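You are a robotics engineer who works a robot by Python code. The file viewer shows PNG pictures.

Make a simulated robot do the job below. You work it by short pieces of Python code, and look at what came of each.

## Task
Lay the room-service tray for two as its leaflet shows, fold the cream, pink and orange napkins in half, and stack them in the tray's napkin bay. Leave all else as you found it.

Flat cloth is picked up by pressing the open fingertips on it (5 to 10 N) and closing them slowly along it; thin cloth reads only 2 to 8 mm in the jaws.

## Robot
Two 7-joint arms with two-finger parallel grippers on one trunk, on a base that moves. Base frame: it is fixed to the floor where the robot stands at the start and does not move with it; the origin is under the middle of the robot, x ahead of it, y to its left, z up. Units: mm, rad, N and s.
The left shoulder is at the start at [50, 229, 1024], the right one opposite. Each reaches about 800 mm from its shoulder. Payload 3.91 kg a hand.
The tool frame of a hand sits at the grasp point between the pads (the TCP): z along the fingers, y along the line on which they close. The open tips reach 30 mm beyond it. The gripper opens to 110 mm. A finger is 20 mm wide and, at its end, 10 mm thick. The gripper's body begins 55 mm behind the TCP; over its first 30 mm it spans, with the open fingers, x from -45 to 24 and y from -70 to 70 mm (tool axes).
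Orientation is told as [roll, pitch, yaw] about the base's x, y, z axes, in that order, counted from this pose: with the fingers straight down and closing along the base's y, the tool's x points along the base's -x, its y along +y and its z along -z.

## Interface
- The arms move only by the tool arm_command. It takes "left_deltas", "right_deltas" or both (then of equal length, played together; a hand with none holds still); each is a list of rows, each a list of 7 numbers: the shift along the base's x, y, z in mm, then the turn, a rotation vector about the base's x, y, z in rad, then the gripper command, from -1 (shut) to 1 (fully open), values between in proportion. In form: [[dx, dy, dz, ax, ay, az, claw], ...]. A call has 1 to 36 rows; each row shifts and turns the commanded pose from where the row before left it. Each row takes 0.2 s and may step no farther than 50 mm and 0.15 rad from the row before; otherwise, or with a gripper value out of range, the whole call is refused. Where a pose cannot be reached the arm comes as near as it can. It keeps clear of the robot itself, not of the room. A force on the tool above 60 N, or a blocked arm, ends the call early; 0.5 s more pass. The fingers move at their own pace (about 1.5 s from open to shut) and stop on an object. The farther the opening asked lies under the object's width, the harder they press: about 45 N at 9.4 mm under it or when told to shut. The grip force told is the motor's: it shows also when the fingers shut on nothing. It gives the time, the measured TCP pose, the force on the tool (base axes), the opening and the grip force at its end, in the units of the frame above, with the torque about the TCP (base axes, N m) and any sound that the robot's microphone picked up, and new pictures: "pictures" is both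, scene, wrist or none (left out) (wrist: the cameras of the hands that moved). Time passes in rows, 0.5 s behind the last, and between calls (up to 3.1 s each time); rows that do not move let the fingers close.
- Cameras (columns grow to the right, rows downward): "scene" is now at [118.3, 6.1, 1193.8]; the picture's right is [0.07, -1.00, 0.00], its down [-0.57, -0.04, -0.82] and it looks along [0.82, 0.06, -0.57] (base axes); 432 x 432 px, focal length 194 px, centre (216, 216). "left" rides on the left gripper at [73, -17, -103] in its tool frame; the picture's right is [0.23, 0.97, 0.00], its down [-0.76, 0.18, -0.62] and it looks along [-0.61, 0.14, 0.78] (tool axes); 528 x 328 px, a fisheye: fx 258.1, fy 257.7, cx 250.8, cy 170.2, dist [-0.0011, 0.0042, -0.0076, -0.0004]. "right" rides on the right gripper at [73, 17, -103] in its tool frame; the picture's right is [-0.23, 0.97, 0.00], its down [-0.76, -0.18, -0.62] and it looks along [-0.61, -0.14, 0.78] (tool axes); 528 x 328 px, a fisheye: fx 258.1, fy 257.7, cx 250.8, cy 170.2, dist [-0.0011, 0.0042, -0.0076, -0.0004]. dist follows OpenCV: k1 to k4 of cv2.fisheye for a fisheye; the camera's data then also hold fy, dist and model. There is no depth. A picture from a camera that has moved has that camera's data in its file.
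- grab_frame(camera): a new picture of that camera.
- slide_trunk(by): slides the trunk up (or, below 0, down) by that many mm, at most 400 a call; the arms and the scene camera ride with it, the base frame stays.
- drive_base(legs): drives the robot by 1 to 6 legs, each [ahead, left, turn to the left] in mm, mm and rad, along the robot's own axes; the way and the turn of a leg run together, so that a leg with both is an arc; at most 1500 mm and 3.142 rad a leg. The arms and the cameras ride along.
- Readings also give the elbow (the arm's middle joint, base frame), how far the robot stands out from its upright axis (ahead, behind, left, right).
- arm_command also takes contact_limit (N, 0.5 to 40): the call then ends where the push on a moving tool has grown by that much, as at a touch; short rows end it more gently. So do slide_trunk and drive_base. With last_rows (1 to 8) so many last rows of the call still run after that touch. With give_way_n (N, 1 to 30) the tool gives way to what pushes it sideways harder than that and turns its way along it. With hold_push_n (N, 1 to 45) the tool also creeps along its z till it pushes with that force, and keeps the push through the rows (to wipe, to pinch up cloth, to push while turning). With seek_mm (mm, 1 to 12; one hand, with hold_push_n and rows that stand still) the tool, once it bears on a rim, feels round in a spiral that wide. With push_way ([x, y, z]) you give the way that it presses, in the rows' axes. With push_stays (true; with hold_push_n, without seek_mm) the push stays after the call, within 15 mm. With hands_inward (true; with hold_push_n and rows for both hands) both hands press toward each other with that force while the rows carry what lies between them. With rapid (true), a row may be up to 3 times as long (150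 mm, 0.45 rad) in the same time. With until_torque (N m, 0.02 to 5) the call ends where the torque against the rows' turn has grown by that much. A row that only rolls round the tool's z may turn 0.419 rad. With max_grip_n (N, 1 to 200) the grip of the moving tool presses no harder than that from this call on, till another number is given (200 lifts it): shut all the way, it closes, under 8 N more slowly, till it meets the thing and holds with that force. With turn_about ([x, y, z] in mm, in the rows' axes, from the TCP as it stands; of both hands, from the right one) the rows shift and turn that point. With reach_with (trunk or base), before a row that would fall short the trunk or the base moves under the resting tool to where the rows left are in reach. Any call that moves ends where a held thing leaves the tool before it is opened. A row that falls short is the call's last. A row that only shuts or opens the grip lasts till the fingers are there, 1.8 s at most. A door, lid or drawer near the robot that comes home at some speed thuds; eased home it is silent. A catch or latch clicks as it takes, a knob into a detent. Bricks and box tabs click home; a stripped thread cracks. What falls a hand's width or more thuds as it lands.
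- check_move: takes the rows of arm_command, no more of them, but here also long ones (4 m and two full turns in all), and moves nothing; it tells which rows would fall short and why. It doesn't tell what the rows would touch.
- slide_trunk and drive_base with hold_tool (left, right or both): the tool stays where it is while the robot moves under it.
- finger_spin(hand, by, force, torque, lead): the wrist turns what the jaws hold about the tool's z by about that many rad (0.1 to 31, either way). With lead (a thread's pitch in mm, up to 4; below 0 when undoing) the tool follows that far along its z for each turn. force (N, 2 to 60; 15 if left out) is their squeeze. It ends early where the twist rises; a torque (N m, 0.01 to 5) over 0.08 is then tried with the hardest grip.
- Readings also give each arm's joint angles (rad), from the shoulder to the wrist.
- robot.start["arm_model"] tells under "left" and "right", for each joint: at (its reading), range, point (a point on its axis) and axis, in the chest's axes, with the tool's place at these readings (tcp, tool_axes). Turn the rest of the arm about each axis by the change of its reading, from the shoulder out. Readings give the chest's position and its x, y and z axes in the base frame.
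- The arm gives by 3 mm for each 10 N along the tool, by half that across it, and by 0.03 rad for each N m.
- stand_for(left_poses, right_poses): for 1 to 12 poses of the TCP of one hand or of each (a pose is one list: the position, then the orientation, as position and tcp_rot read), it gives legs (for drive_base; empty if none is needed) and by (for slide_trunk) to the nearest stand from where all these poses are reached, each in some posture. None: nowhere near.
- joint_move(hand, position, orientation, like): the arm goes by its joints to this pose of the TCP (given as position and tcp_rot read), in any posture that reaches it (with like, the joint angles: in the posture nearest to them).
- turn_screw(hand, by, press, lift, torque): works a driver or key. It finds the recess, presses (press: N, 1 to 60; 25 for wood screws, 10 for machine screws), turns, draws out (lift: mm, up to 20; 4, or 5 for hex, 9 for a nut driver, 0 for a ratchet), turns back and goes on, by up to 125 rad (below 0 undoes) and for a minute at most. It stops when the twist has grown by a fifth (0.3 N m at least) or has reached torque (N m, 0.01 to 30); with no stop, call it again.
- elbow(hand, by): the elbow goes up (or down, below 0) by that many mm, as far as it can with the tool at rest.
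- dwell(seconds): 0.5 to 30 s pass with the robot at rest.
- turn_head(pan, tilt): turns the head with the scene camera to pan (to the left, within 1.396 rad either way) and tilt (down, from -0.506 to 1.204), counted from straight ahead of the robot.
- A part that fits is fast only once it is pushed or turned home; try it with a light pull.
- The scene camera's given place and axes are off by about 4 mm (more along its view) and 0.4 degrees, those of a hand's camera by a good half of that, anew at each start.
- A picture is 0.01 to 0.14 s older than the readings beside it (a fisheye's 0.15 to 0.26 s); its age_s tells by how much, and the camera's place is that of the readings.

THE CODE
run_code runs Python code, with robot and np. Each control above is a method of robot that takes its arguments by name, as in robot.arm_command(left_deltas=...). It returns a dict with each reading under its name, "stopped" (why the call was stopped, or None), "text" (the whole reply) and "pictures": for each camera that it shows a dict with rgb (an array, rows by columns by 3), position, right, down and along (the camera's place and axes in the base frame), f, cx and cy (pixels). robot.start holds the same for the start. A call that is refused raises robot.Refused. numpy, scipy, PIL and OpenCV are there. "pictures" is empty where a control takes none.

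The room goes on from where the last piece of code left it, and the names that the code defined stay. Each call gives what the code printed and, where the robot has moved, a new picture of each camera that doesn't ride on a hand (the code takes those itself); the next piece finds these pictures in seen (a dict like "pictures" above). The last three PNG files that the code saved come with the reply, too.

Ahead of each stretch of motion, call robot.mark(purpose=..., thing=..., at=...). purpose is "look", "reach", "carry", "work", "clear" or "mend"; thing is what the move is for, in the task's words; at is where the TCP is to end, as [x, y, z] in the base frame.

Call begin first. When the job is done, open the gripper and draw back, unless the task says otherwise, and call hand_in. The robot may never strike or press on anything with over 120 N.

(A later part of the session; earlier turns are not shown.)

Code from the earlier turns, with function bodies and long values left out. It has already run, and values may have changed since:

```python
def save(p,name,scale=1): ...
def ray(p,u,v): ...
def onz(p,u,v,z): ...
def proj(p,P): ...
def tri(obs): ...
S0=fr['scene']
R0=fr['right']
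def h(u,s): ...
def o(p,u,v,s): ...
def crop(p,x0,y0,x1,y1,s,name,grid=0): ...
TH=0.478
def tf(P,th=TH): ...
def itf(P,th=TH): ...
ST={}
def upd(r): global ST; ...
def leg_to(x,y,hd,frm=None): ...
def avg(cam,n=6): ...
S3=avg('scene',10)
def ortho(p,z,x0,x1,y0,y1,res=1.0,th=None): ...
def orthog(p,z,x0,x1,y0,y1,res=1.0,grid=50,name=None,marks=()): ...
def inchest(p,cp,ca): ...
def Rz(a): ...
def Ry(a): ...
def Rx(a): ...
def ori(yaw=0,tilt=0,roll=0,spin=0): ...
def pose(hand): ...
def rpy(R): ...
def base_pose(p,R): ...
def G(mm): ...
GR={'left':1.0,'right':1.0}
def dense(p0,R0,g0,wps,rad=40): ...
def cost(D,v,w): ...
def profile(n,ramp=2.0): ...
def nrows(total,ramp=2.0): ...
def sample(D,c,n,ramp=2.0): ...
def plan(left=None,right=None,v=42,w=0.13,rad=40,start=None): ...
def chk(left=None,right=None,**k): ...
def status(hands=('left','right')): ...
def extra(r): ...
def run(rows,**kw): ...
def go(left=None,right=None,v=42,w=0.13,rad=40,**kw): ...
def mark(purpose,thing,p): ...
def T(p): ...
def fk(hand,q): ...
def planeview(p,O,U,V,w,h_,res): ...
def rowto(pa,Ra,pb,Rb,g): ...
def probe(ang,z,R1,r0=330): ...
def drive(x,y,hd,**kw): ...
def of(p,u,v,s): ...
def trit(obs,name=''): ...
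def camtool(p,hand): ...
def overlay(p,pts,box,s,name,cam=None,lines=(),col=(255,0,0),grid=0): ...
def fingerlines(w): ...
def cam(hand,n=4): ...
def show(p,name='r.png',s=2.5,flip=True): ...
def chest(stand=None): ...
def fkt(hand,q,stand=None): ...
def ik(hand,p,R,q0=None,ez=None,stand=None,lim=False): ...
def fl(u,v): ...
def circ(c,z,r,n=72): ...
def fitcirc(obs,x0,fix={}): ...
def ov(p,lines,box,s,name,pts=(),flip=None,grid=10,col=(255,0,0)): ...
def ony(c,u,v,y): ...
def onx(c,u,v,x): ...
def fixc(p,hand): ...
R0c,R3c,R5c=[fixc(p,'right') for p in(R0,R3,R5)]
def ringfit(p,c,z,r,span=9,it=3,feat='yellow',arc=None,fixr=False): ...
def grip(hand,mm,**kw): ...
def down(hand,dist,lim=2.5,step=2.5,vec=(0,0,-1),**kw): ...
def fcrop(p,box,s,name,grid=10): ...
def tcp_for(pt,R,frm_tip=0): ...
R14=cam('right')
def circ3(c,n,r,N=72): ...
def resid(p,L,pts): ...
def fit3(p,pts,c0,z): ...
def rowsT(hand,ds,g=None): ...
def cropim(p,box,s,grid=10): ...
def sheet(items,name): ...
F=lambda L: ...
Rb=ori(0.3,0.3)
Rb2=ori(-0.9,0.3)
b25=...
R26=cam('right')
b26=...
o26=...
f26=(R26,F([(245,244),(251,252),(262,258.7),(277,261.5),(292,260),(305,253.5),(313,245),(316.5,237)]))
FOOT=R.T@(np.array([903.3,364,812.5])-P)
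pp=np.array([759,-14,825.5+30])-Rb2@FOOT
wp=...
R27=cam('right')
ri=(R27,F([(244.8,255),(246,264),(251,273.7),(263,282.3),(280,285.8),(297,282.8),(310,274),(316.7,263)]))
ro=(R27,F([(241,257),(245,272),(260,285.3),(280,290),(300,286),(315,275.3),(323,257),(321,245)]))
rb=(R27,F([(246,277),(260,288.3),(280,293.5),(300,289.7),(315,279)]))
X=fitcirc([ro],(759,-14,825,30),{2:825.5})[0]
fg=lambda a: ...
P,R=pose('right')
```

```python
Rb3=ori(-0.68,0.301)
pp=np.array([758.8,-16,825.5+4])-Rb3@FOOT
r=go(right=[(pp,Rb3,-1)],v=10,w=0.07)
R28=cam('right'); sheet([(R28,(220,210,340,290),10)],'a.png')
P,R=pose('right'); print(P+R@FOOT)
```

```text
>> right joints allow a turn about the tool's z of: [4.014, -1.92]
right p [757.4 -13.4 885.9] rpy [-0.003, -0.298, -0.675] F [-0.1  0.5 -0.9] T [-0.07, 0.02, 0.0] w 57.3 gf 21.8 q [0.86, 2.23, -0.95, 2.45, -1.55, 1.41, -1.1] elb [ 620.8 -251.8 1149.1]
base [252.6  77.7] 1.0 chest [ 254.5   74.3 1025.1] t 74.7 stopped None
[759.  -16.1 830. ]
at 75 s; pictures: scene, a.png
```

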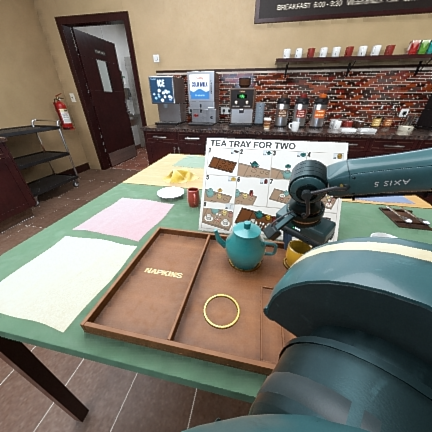

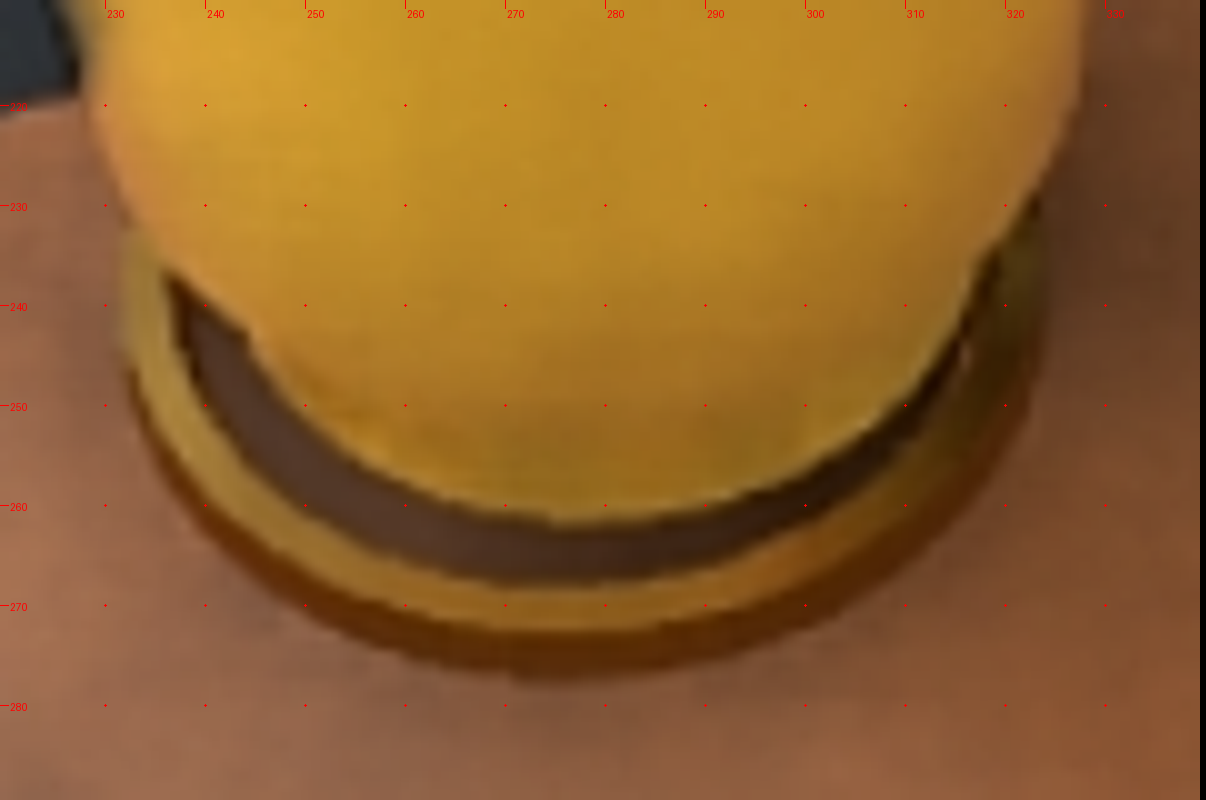

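```python
ri=(R28,F([(236.2,238),(238,247),(243,255),(251,262),(262,266.7),(276,268.4),(290,266.5),(302,261),(311,254),(316.5,246)]))
for z in (823,825.5,828): print(z,fitcirc([ri],(759,-14,825,26),{2:z}))
X=fitcirc([ri],(759,-14,825,26),{2:825.5})[0]; d=X[:2]-(P+R@FOOT)[:2]; print(d)
r=run(rowsT('right',[[d[0]/2,d[1]/2,-0.5],[d[0]/2,d[1]/2,-1]]+[[0,0,-2]]*7),contact_limit=2.5); status(['right'])
R29=cam('right'); sheet([(R29,(220,210,340,290),10)],'a.png')
P,R=pose('right'); print(P+R@FOOT)
```

```text
823 (array([762.8, -18.8, 823. ,  28.1]), array([ 0.1, -0. ,  0. , -0.2, -0.1,  0.1,  0. ,  0.3, -0. , -0.2]))
825.5 (array([761.5, -17.3, 825.5,  27.6]), array([ 0.1, -0. ,  0. , -0.2, -0.1,  0.1,  0. ,  0.3, -0. , -0.2]))
828 (array([760.1, -15.8, 828. ,  27.1]), array([ 0.1, -0. ,  0. , -0.2, -0.1,  0.1,  0. ,  0.3, -0. , -0.2]))
[ 2.4 -1.2]
  >> right joints allow a turn about the tool's z of: [4.014, -1.92]
  >> stopped in row 7 (right hand): the force on the tool changed by as much as was asked; the commanded pose now lies on the row's line, as far along as the tool got
STOPPED stopped in row 7 (right hand): the force on the tool changed by as much as was asked; the commanded pose now lies on the row's line, as far along as the tool got
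right p [760.1 -14.7 878.8] rpy [-0.005, -0.3, -0.674] F [-0.5 -0.2  0.3] T [-0.01, -0.03, 0.01] w 57.3 gf 22.3 q [0.85, 2.23, -0.98, 2.44, -1.58, 1.39, -1.09] elb [ 622.6 -250.2 1148. ]
base [252.6  77.7] 1.0 chest [ 254.4   74.3 1025.1] t 76.7 stopped stopped in row 7 (right hand): the force on the tool changed by as much as was asked; the commanded pose now lies on the row's line, as far along as the tool got
[761.8 -17.5 822.9]
at 77 s; pictures: scene, a.png
```

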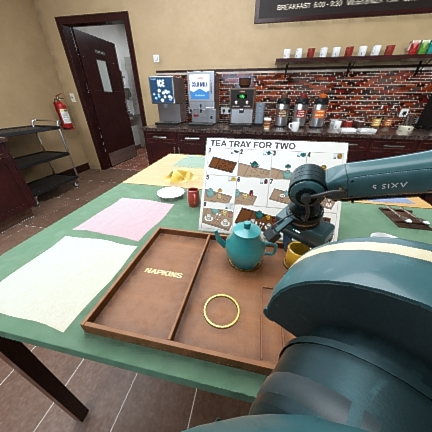

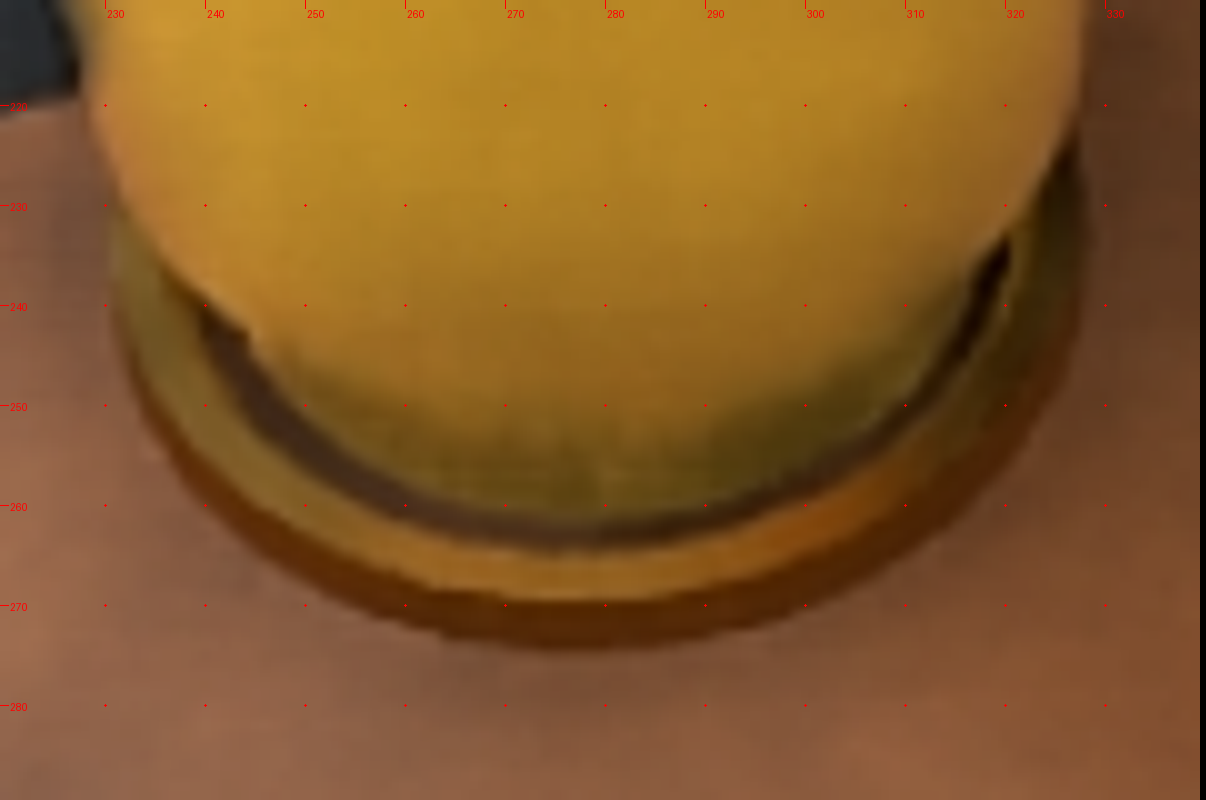

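```python
ri=(R29,F([(235.3,238),(238,246),(244,253.5),(252,258.5),(262,262.5),(276,264.7),(290,263),(302,258),(312,250),(319,241)]))
ro=(R29,F([(230.5,238),(233,247),(240,257),(250,264),(262,268),(276,269.6),(292,267.5),(305,262.2),(316,254),(325,243),(328,233)]))
rb=(R29,F([(241,261.5),(250,268),(262,272.6),(276,274.5),(292,272.5),(305,267.5),(317,258.5)]))
for z in (823,825.5,828): print(z,fitcirc([ri],(759,-14,825,26),{2:z})[0],fitcirc([ro],(759,-14,825,30),{2:z})[0])
for z in (817,820,823): print('low',z,fitcirc([rb],(759,-14,825,30),{2:z})[0])
for z in (823,825.5,828): print(z,ringfit(R29,(595,-83),z,34,span=10,feat=fg))
show(R29)
```

```text
823 [764.3 -19.5 823.   28.4] [764.2 -20.  823.   32.2]
825.5 [763.  -18.  825.5  27.9] [762.8 -18.5 825.5  31.6]
828 [761.6 -16.5 828.   27.3] [761.4 -16.9 828.   31. ]
low 817 [764.8 -20.4 817.   32.8]
low 820 [763.2 -18.6 820.   32.1]
low 823 [761.6 -16.8 823.   31.4]
823 (array([589.6, -90.6]), np.float64(36.20561214371877), 37, 0.11525096381630817)
825.5 (array([591.5, -87.7]), np.float64(35.51734480320598), 37, 0.10446288193586639)
828 (array([593.5, -84.8]), np.float64(34.83764785695698), 37, 0.10567682845783821)
at 77 s; pictures: r.png
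```

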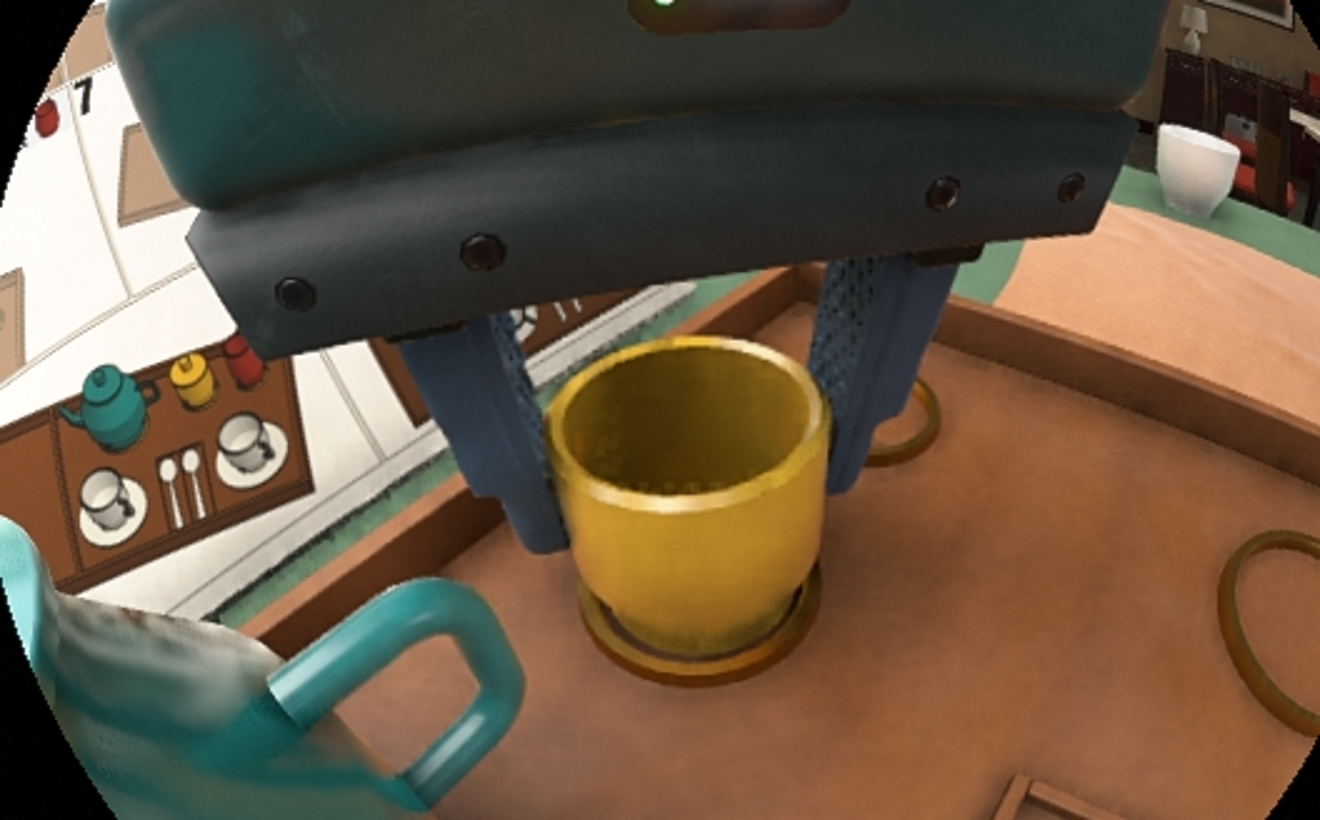

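```python
mark('clear','the sugar bowl',[750,-30,1000])
r=grip('right',76,max_grip_n=200)
R30=cam('right'); sheet([(R29,(180,120,380,290),3),(R30,(180,120,380,290),3)],'a.png')
for n,(p,u,v) in dict(leg=of(R14,944,475,2.5),base=of(R14,972,325,2.5),leg2=of(R14,1290,470,2.5),leg3=of(R14,1298,562,2.5),leg4=of(R14,1240,345,2.5),leg5=of(R14,972,385,2.5),r0a=o(R0,90,308,2),r0b=o(R0,180,380,2),r0c=o(R0,20,280,2),tleg=o(R0,490,183,2),tleg2=o(R0,642,352,2),carpet1=o(R0,245,0,2),carpet2=o(R0,637,385,2),s0=o(S0,1288,860,3)).items():
    print(n,tf(onz(p,u,v,0)))
orthog(R0c,0,-200,1800,-2200,0,2.0,200,'b.png'); orthog(S0,0,-200,2200,-2200,0,2.2,200,'c.png')
```

```text
>> right joints allow a turn about the tool's z of: [4.014, -1.92]
right p [760.2 -14.8 878.8] rpy [-0.005, -0.3, -0.674] F [-0.2 -0.1  0.2] T [0.0, 0.01, 0.02] w 76.2 gf 0.1 q [0.85, 2.23, -0.98, 2.44, -1.58, 1.39, -1.09] elb [ 622.6 -250.2 1148. ]
base [252.6  77.7] 1.0 chest [ 254.4   74.3 1025.1] t 77.2 stopped None
leg [ 1207.9 -1632.3    -0. ]
base [ 1372.8 -2416.8     0. ]
leg2 [  246.  -2164.9     0. ]
leg3 [  256.6 -1773.3     0. ]
leg4 [  363.1 -2927.6     0. ]
leg5 [ 1266.1 -2049.5     0. ]
r0a [ -127.3 -1743.9     0. ]
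r0b [  270.2 -1741.8     0. ]
r0c [ -441.5 -1905.6     0. ]
tleg [ 492.2 -564.3    0. ]
tleg2 [1123.6 -567.6    0. ]
carpet1 [-184.8 -644.5    0. ]
carpet2 [1222.3 -644.1    0. ]
s0 [  283.7 -1767.1     0. ]
at 77 s; pictures: scene, a.png, b.png, c.png
```

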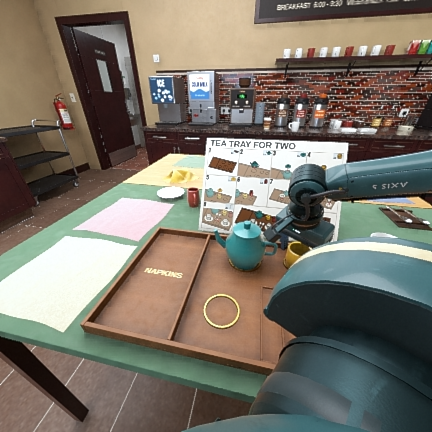

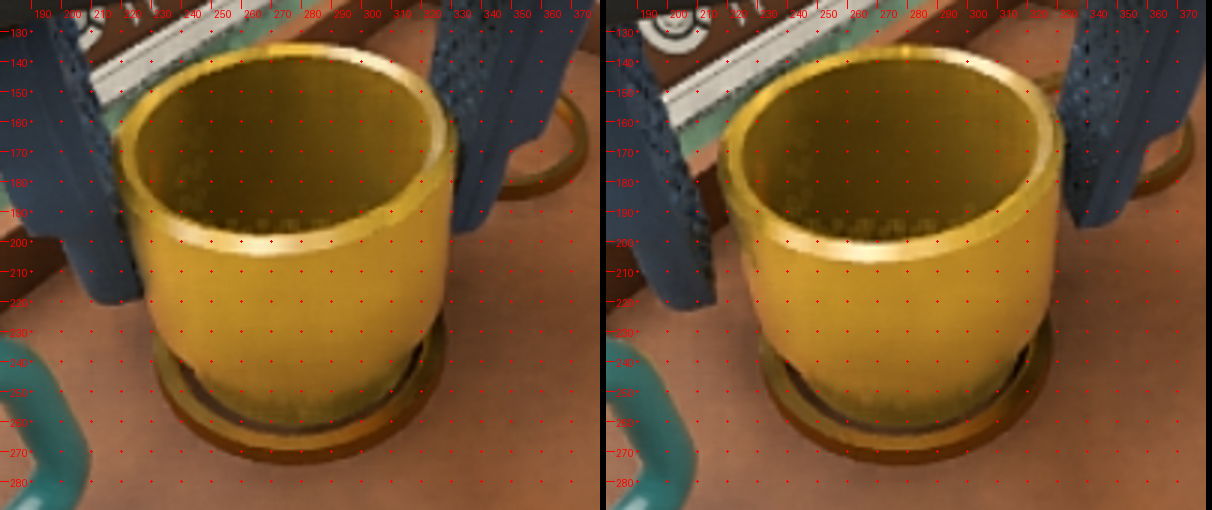

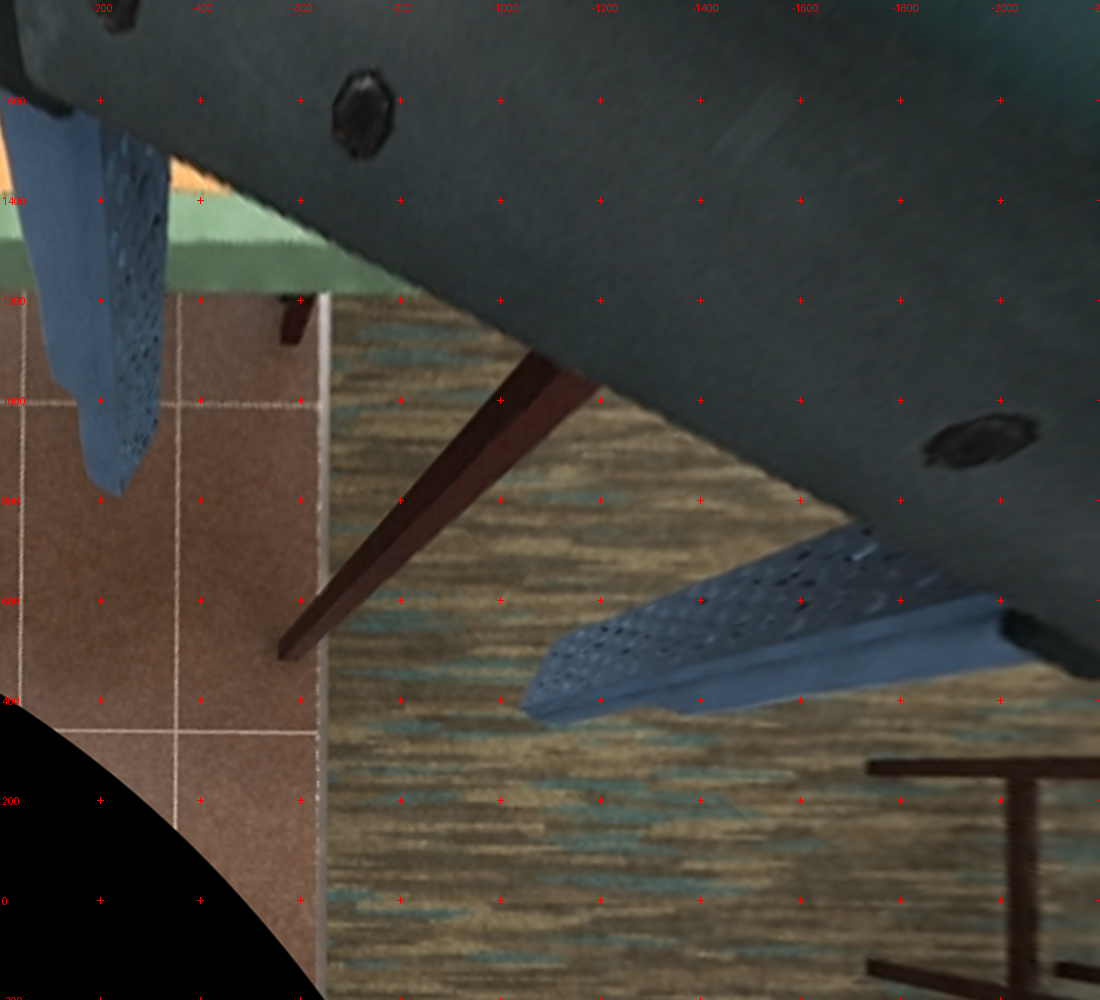

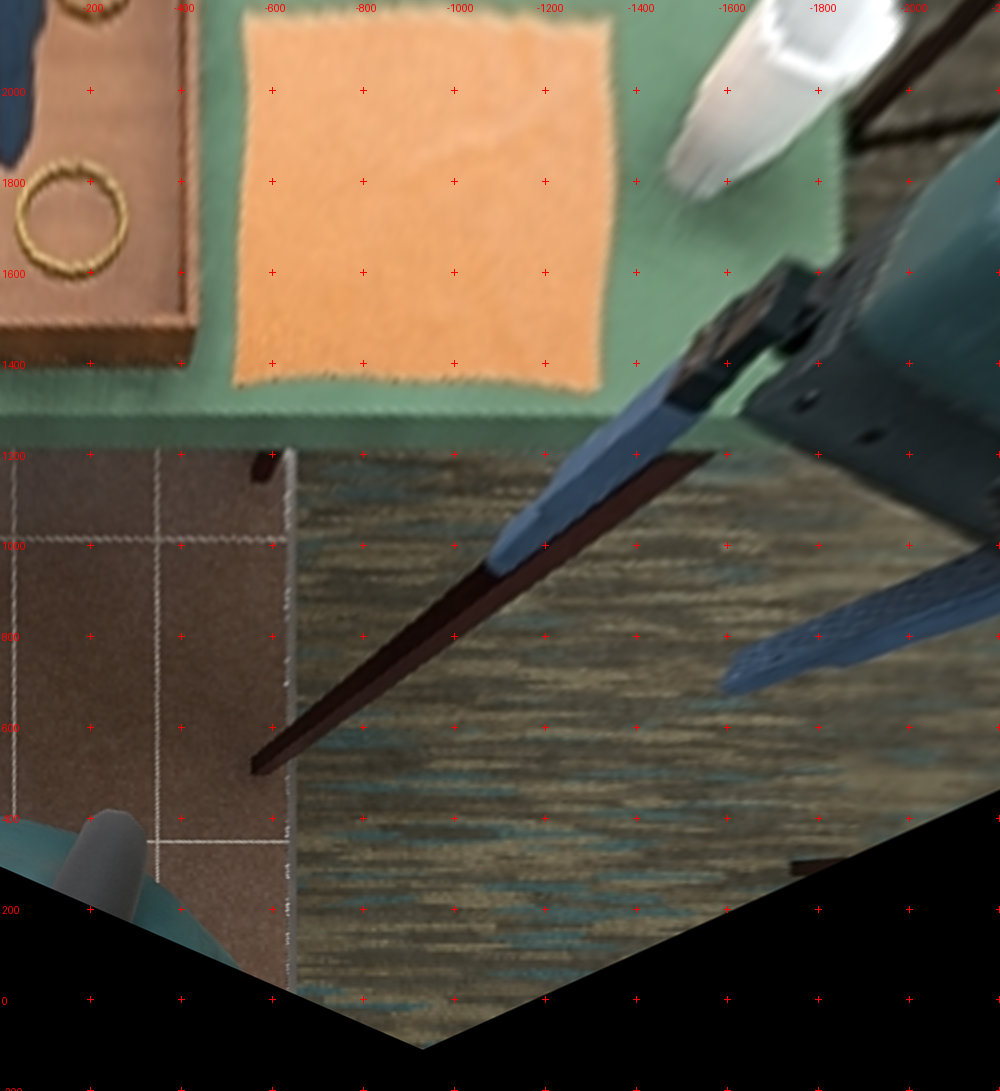

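```python
r=go(right=[([759,-15,935],None,G(76)),([770,-30,1005],ori(-0.4,0.32),G(45))],v=32,rad=30)
R31=cam('right'); show(R31,'a.png',2)
def legs_through(pts):
    cur=list(ST['robot x, y, heading']); L=[]
    for x,y,hd in pts:
        P=itf([x,y,0]); L.append(leg_to(P[0],P[1],hd+TH,cur)); cur=[P[0],P[1],hd+TH]
    return L
def drives(pts,**kw):
    r=upd(robot.drive_base(legs=legs_through(pts),**kw)); extra(r); status(); return r
mark('reach',"the sugar bowl's lid",[1112,-38,862])
r=drives([(95,-560,1.0),(200,-940,1.25),(600,-1020,1.9)])
```

```text
>> right joints allow a turn about the tool's z of: [4.712, -1.396]
right p [ 769.8  -30.6 1004.8] rpy [0.009, -0.318, -0.406] F [-0.2  0.1  0.1] T [-0.03, 0.0, 0.0] w 44.3 gf 0.1 q [1.01, 2.35, -0.67, 2.29, -1.28, 1.63, -1.62] elb [ 575.9 -273.4 1150. ]
base [252.6  77.7] 1.0 chest [ 254.4   74.3 1025.1] t 79.2 stopped None
left p [ 240.9 -682.   980.1] rpy [-0.009, 0.005, 1.909] F [ 0.4  0.4 -0.2] T [-0.04, 0.05, 0.0] w 110.1 gf 0.2 q [2.1, 0.91, -1.78, 1.83, 1.95, -1.69, 0.92] elb [  92.1 -939.7 1126. ]
right p [1003.  -665.7 1004.5] rpy [0.009, -0.318, 0.497] F [-0.1 -0.   0.2] T [-0.03, -0.01, -0.01] w 44.3 gf 0.1 q [1.01, 2.35, -0.67, 2.29, -1.28, 1.63, -1.62] elb [1074.4 -967.6 1150.1]
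base [  602.6 -1006.2] 1.907 chest [  602.3 -1006.   1024.9] t 89.0 stopped None
at 89 s; pictures: scene, a.png
```

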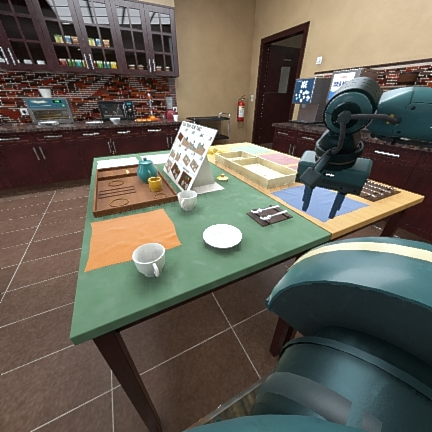

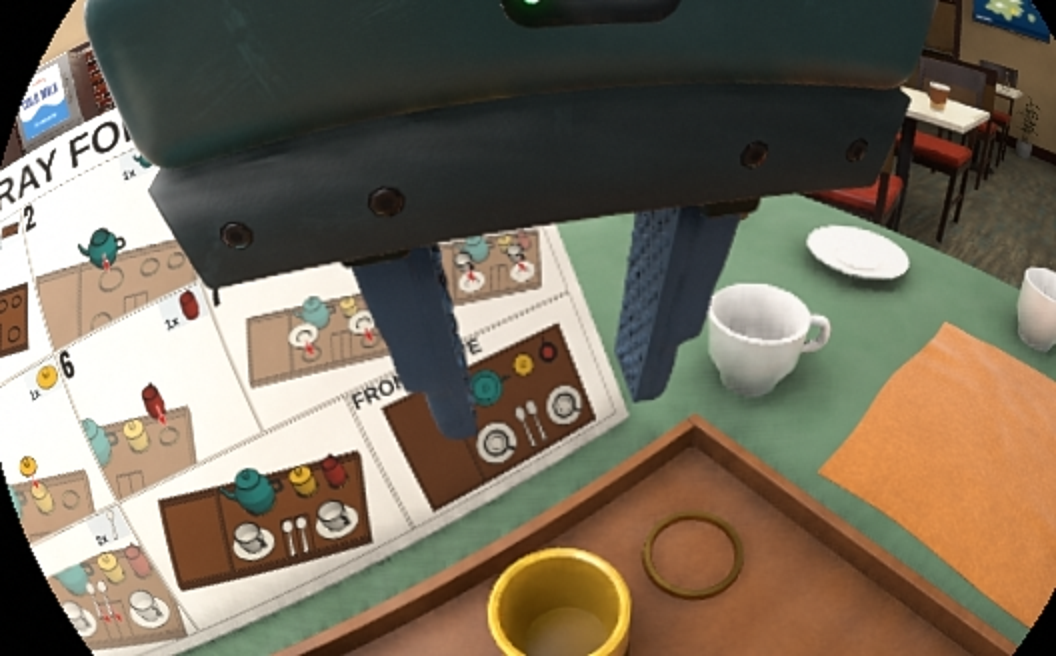

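```python
S32=avg('scene',6); sheet([(S32,(60,110,340,350),4.5)],'s.png')
for n,(u,v) in dict(c1=(71,338),c2=(331,235),c3=(200,287)).items(): print(n,tf(onz(S32,u,v,823)))
orthog(S32,823,440,1400,-680,350,1.0,100,'a.png')
```

```text
c1 [ 480.1 -610.3  823. ]
c2 [1186.8 -615.9  823. ]
c3 [ 734.8 -612.6  823. ]
at 89 s; pictures: s.png, a.png
```

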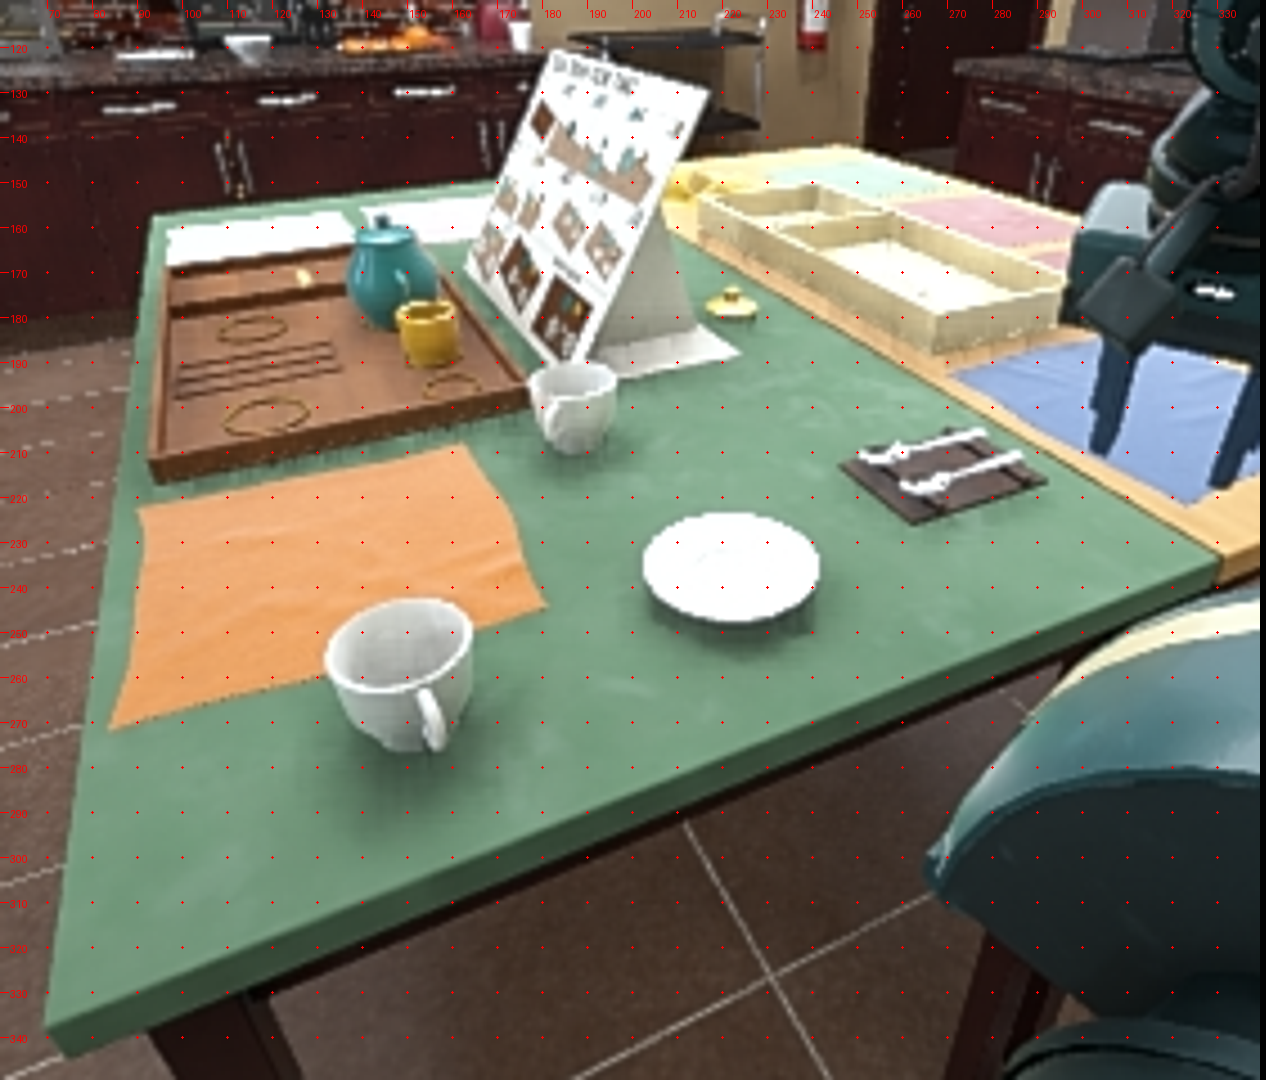

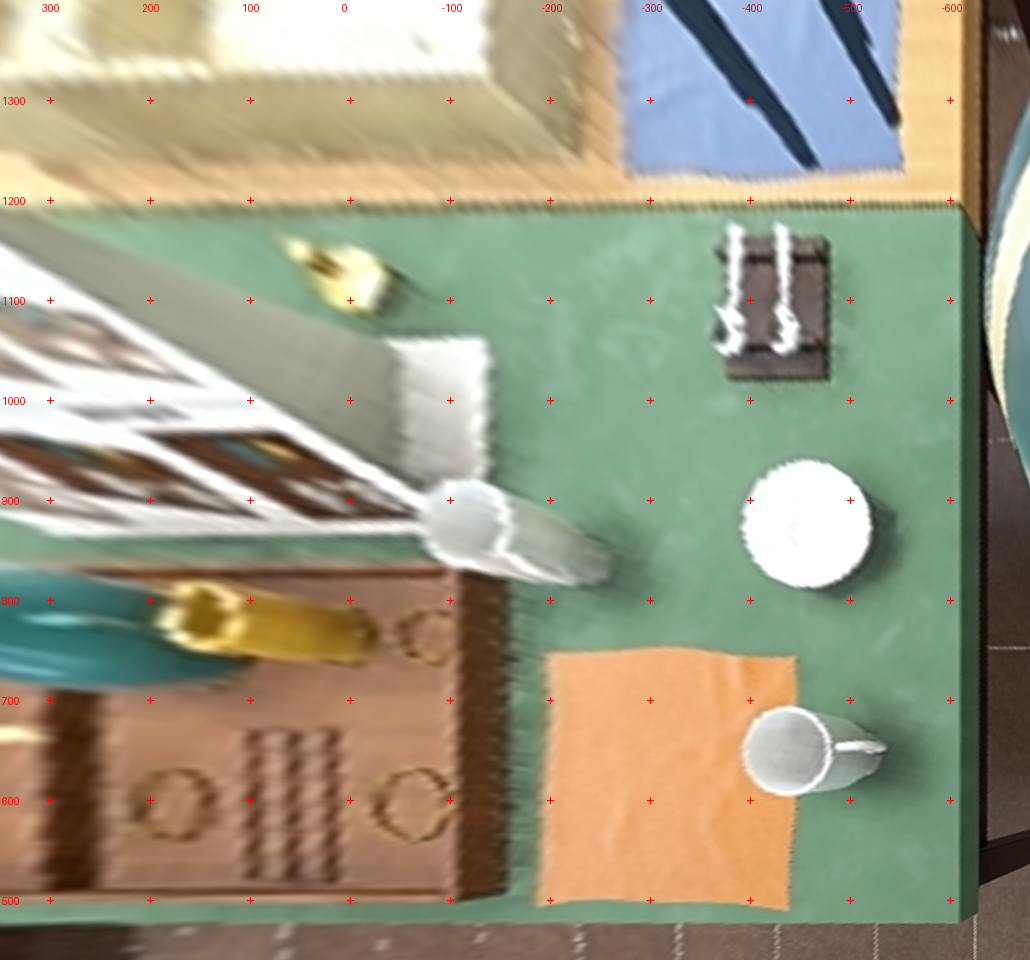

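```python
r=drive(835,-838,2.35)
Rs=ori(1.45,0.35); g_=tcp_for([1114,-28,834],Rs,0); pre=g_-Rs[:,2]*45
wp=[([1110,-200,965],ori(1.3,0.35),G(42)),(pre,Rs,G(42))]
print(g_,chk(right=wp+[(g_,Rs)]))
R33=cam('right'); show(R33)
```

```text
left p [ 366.1 -703.2  980.2] rpy [-0.009, 0.005, 2.36] F [-0.1  0.4 -0.2] T [-0.07, -0.02, 0.0] w 110.1 gf 0.1 q [2.1, 0.91, -1.78, 1.83, 1.95, -1.69, 0.92] elb [  343.4 -1000.3  1126. ]
right p [1045.7 -357.3 1004.6] rpy [0.009, -0.318, 0.946] F [-0.2 -0.2  0.3] T [-0.02, -0.02, -0.01] w 44.3 gf 0.0 q [1.01, 2.35, -0.67, 2.29, -1.28, 1.63, -1.62] elb [1240.5 -598.8 1150. ]
base [ 831.5 -835.8] 2.36 chest [ 832.4 -837.7 1025. ] t 92.2 stopped None
[1112.8  -38.2  862.2] (11, 'every row is in reach')
at 92 s; pictures: scene, r.png
```

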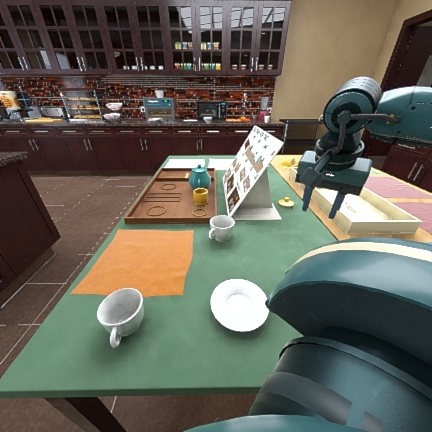

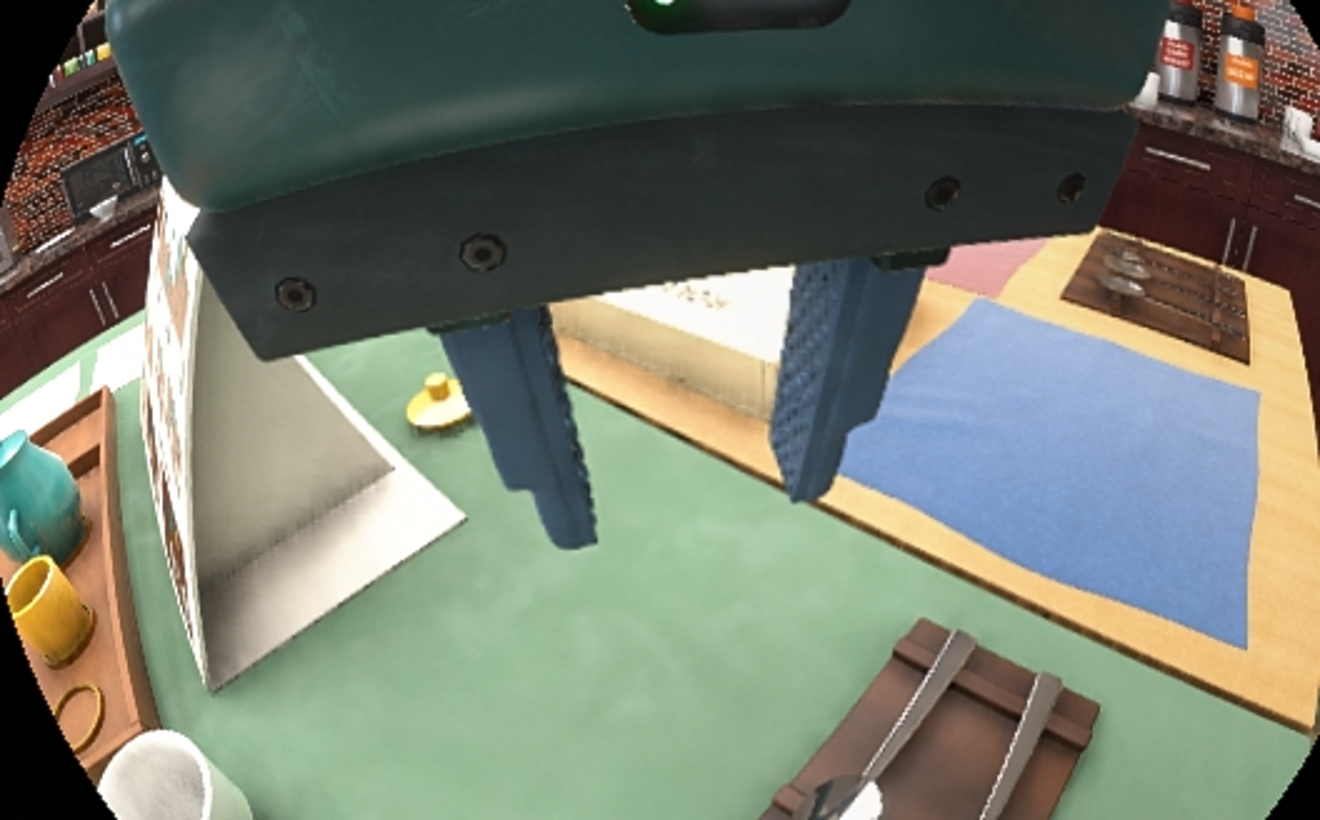

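```python
S33=avg('scene',6)
trit([(S33,282.5,127.3),(S32,215,129.5),(S3,262.6,146)],'leaf top')
print('island foot',tf(onz(S33,55,243,0)),tf(onz(S33,2,283,0)))
r=go(right=wp,rad=60,v=36)
R34=cam('right'); show(R34); sheet([(R34,(200,150,350,290),6)],'a.png')
```

```text
leaf top [1007.8 -138.6 1102. ] [[-1.7, 9.9], [-0.5, -3.7], [0.2, -3.8]]
island foot [-714.   761.3    0. ] [-788.9  290.     0. ]
  >> right joints allow a turn about the tool's z of: [5.76, -0.175]
right p [1110.9  -53.2  903.6] rpy [0.002, -0.344, 1.447] F [ 0.2 -0.3 -0.1] T [0.02, 0.02, 0.0] w 41.3 gf 0.1 q [0.88, 1.57, -0.66, 1.06, -1.81, 1.44, -2.75] elb [1163.2 -406.8 1028.2]
base [ 831.6 -835.6] 2.36 chest [ 832.7 -837.5 1025. ] t 95.0 stopped None
at 95 s; pictures: scene, r.png, a.png
```

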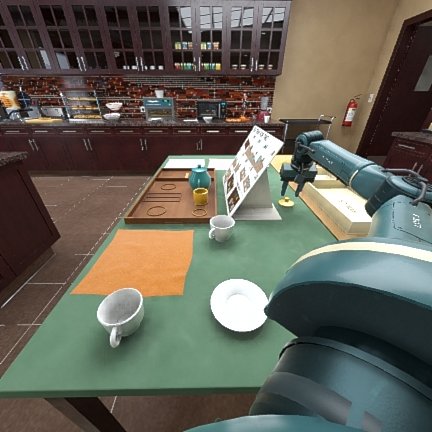

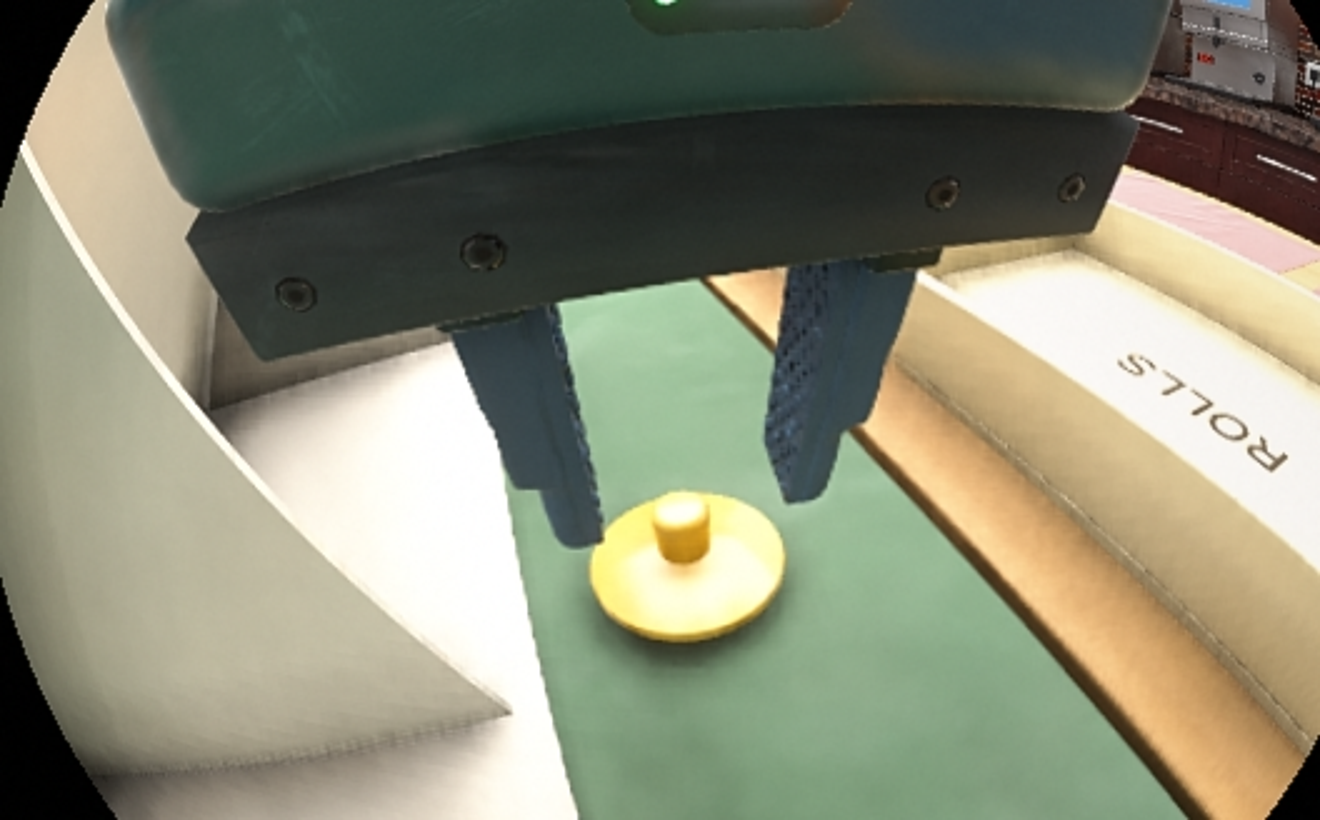

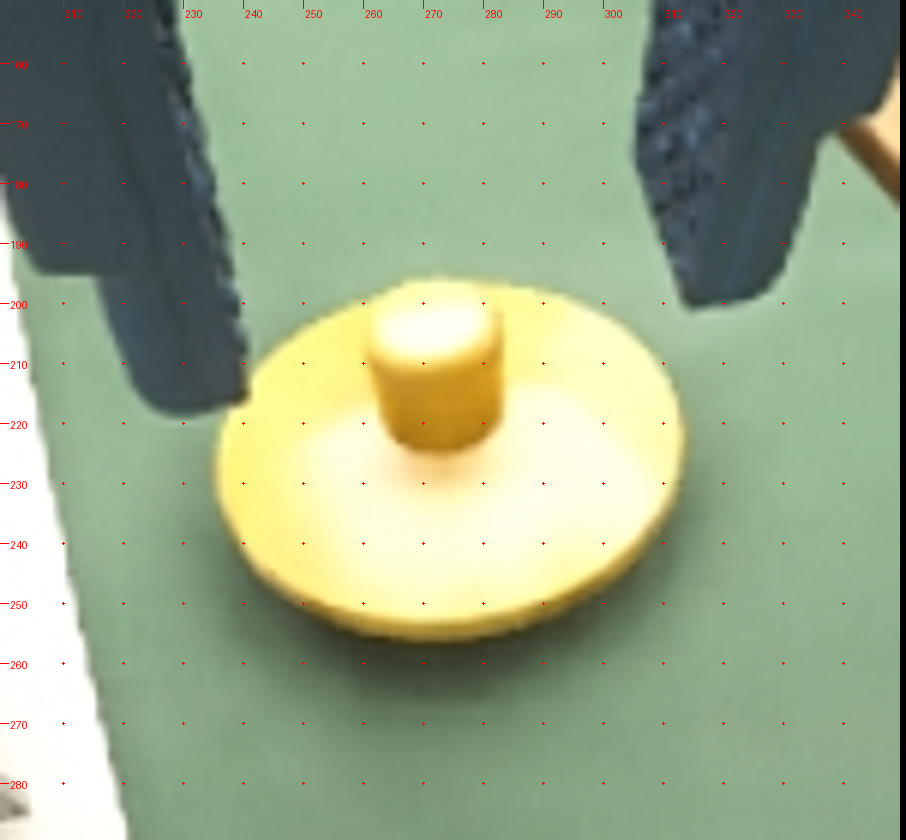

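```python
lo=(R34,F([(235.3,227),(238,218),(248,206),(260,199),(288,197.5),(300,202),(310,211),(313.8,222),(311,232),(302,242),(288,250),(272,253),(255,250),(242,242)]))
kt=(R34,F([(260.3,206),(265,198),(273,195.7),(283,202),(270,211.5)]))
for z in (822,825,828,831): print(fitcirc([lo],(1114,-28,824,30),{2:z})[0],fitcirc([kt],(1114,-28,844,8),{2:z+20})[0])
```

```text
[1116.1  -15.6  822.    31.3] [1116.   -15.1  842.     8.7]
[1115.5  -18.4  825.    30.7] [1115.2  -18.2  845.     8.5]
[1114.8  -21.1  828.    30.1] [1114.5  -21.4  848.     8.3]
[1114.1  -23.8  831.    29.5] [1113.7  -24.6  851.     8.1]
at 95 s; pictures: none, as the robot has not moved
```

```python
g_=tcp_for([1115,-18.5,831],Rs,0)
r=go(right=[(g_+[0,-3,18],Rs,G(34)),(g_,Rs,G(32))],v=14,contact_limit=3,rad=8)
if r['stopped']: r=run({'right_deltas':[[0,0,1.5,0,0,0,GR['right']]]})
r=grip('right',None,max_grip_n=25)
R35=cam('right'); sheet([(R35,(200,150,350,290),6)],'a.png')
```

```text
>> right joints allow a turn about the tool's z of: [5.76, -0.175]
  >> stopped in row 6 (right hand): the force on the tool changed by as much as was asked; the commanded pose now lies on the row's line, as far along as the tool got
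STOPPED stopped in row 6 (right hand): the force on the tool changed by as much as was asked; the commanded pose now lies on the row's line, as far along as the tool got
right p [1113.5  -30.   866.1] rpy [-0.003, -0.352, 1.451] F [ 0.  -0.1  1.2] T [-0.02, -0.02, -0.01] w 33.8 gf 0.1 q [0.89, 1.46, -0.66, 0.91, -1.88, 1.37, -2.82] elb [1143.3 -390.8 1006.9]
base [ 831.6 -835.6] 2.36 chest [ 832.6 -837.6 1025. ] t 97.7 stopped stopped in row 6 (right hand): the force on the tool changed by as much as was asked; the commanded pose now lies on the row's line, as far along as the tool got
  >> right joints allow a turn about the tool's z of: [5.76, -0.175]
  >> right joints allow a turn about the tool's z of: [5.76, -0.175]
right p [1113.7  -30.2  867.9] rpy [-0.003, -0.352, 1.452] F [0.6 0.5 2.4] T [0.02, -0.0, 0.02] w 16.0 gf 21.8 q [0.89, 1.46, -0.66, 0.92, -1.88, 1.38, -2.83] elb [1143.4 -390.7 1008.1]
base [ 831.6 -835.6] 2.36 chest [ 832.6 -837.7 1025.1] t 99.6 stopped None
at 100 s; pictures: scene, a.png
```

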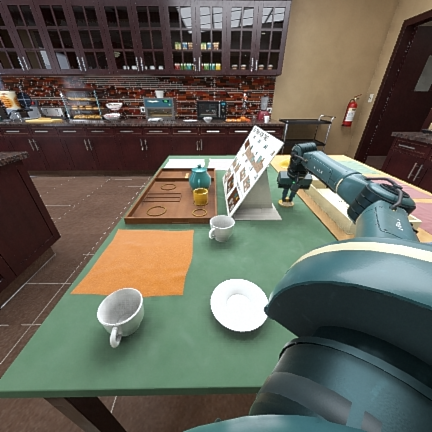

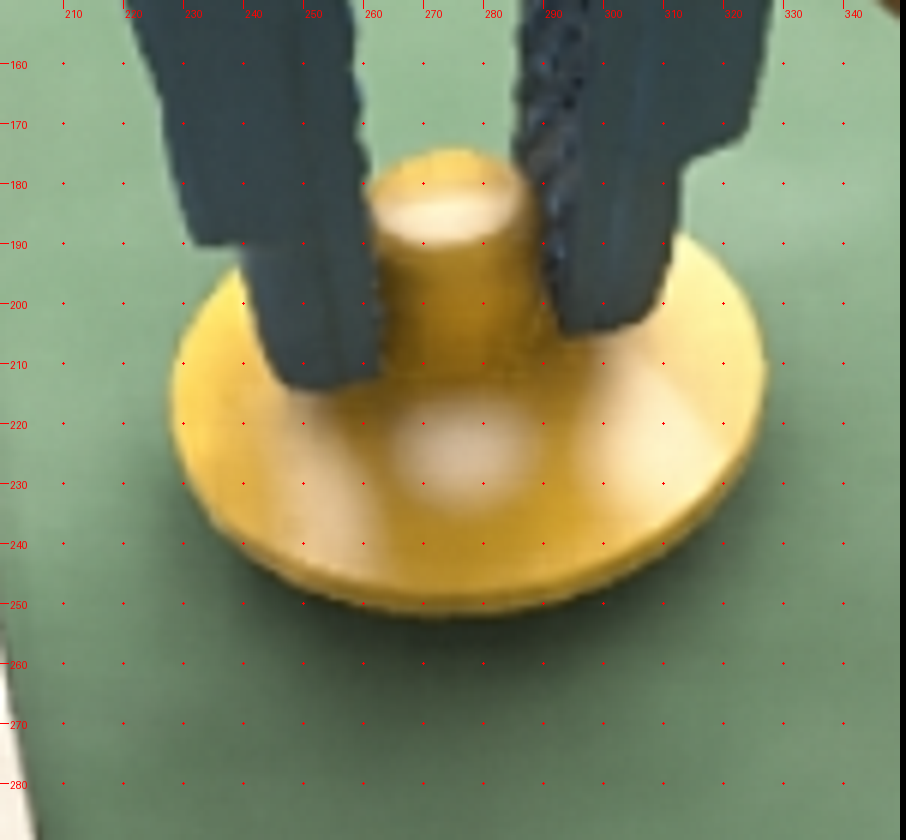

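```python
lo=(R35,F([(227.7,215),(230,205),(237,195.5),(315,189.5),(323,198),(327.2,211),(324,222),(313,236),(295,245),(274,248.3),(255,245.5),(240,238.5),(231,228)]))
X=fitcirc([lo],(1114,-24,830,30),{2:830.5})[0]; P,R=pose('right'); SLID=R.T@(X[:3]-P); print(X,SLID)
mark('carry',"the sugar bowl's lid",[755,-18,918])
r=go(right=[([1112,-36,900],None,-1),([1108,-45,965],None,-1)],v=26)
R36=cam('right',2); sheet([(R36,(200,150,350,290),4)],'a.png')
r=drive(830,-1020,2.36)
c,A=chest(); pc=c+A@[480,-150,-20]
wp=[(c+A@[470,-500,-30],ori(1.75,0.35),-1),(pc,ori(2.36+0.05,0.35),-1)]
print(chk(right=wp))
```

```text
[1113.8  -23.3  830.5   30. ] [ 6.4  0.9 37.5]
  >> right joints allow a turn about the tool's z of: [6.109, 0.0]
right p [1107.9  -45.1  964.8] rpy [-0.0, -0.351, 1.449] F [-0.1 -0.3 -0.1] T [-0.01, -0.02, -0.02] w 16.0 gf 21.8 q [1.2, 1.41, -0.57, 0.94, -2.12, 1.69, -2.87] elb [1131.  -382.  1019.1]
base [ 831.6 -835.6] 2.36 chest [ 832.6 -837.5 1025. ] t 101.1 stopped None
left p [ 363.6 -885.1  980.2] rpy [-0.009, 0.005, 2.358] F [-0.2  0.3  0. ] T [-0.05, -0.02, 0.0] w 110.1 gf 0.0 q [2.1, 0.91, -1.78, 1.83, 1.95, -1.69, 0.92] elb [  340.4 -1182.3  1126. ]
right p [1105.8 -227.8  964.7] rpy [0.0, -0.356, 1.449] F [ 0.1 -0.   0. ] T [-0.02, 0.01, -0.01] w 16.0 gf 22.2 q [1.19, 1.42, -0.57, 0.95, -2.12, 1.68, -2.86] elb [1129.8 -565.  1019.1]
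base [  829.6 -1020.8] 2.352 chest [  829.6 -1020.4  1024.8] t 103.2 stopped None
(17, 'every row is in reach')
at 103 s; pictures: scene, a.png
```

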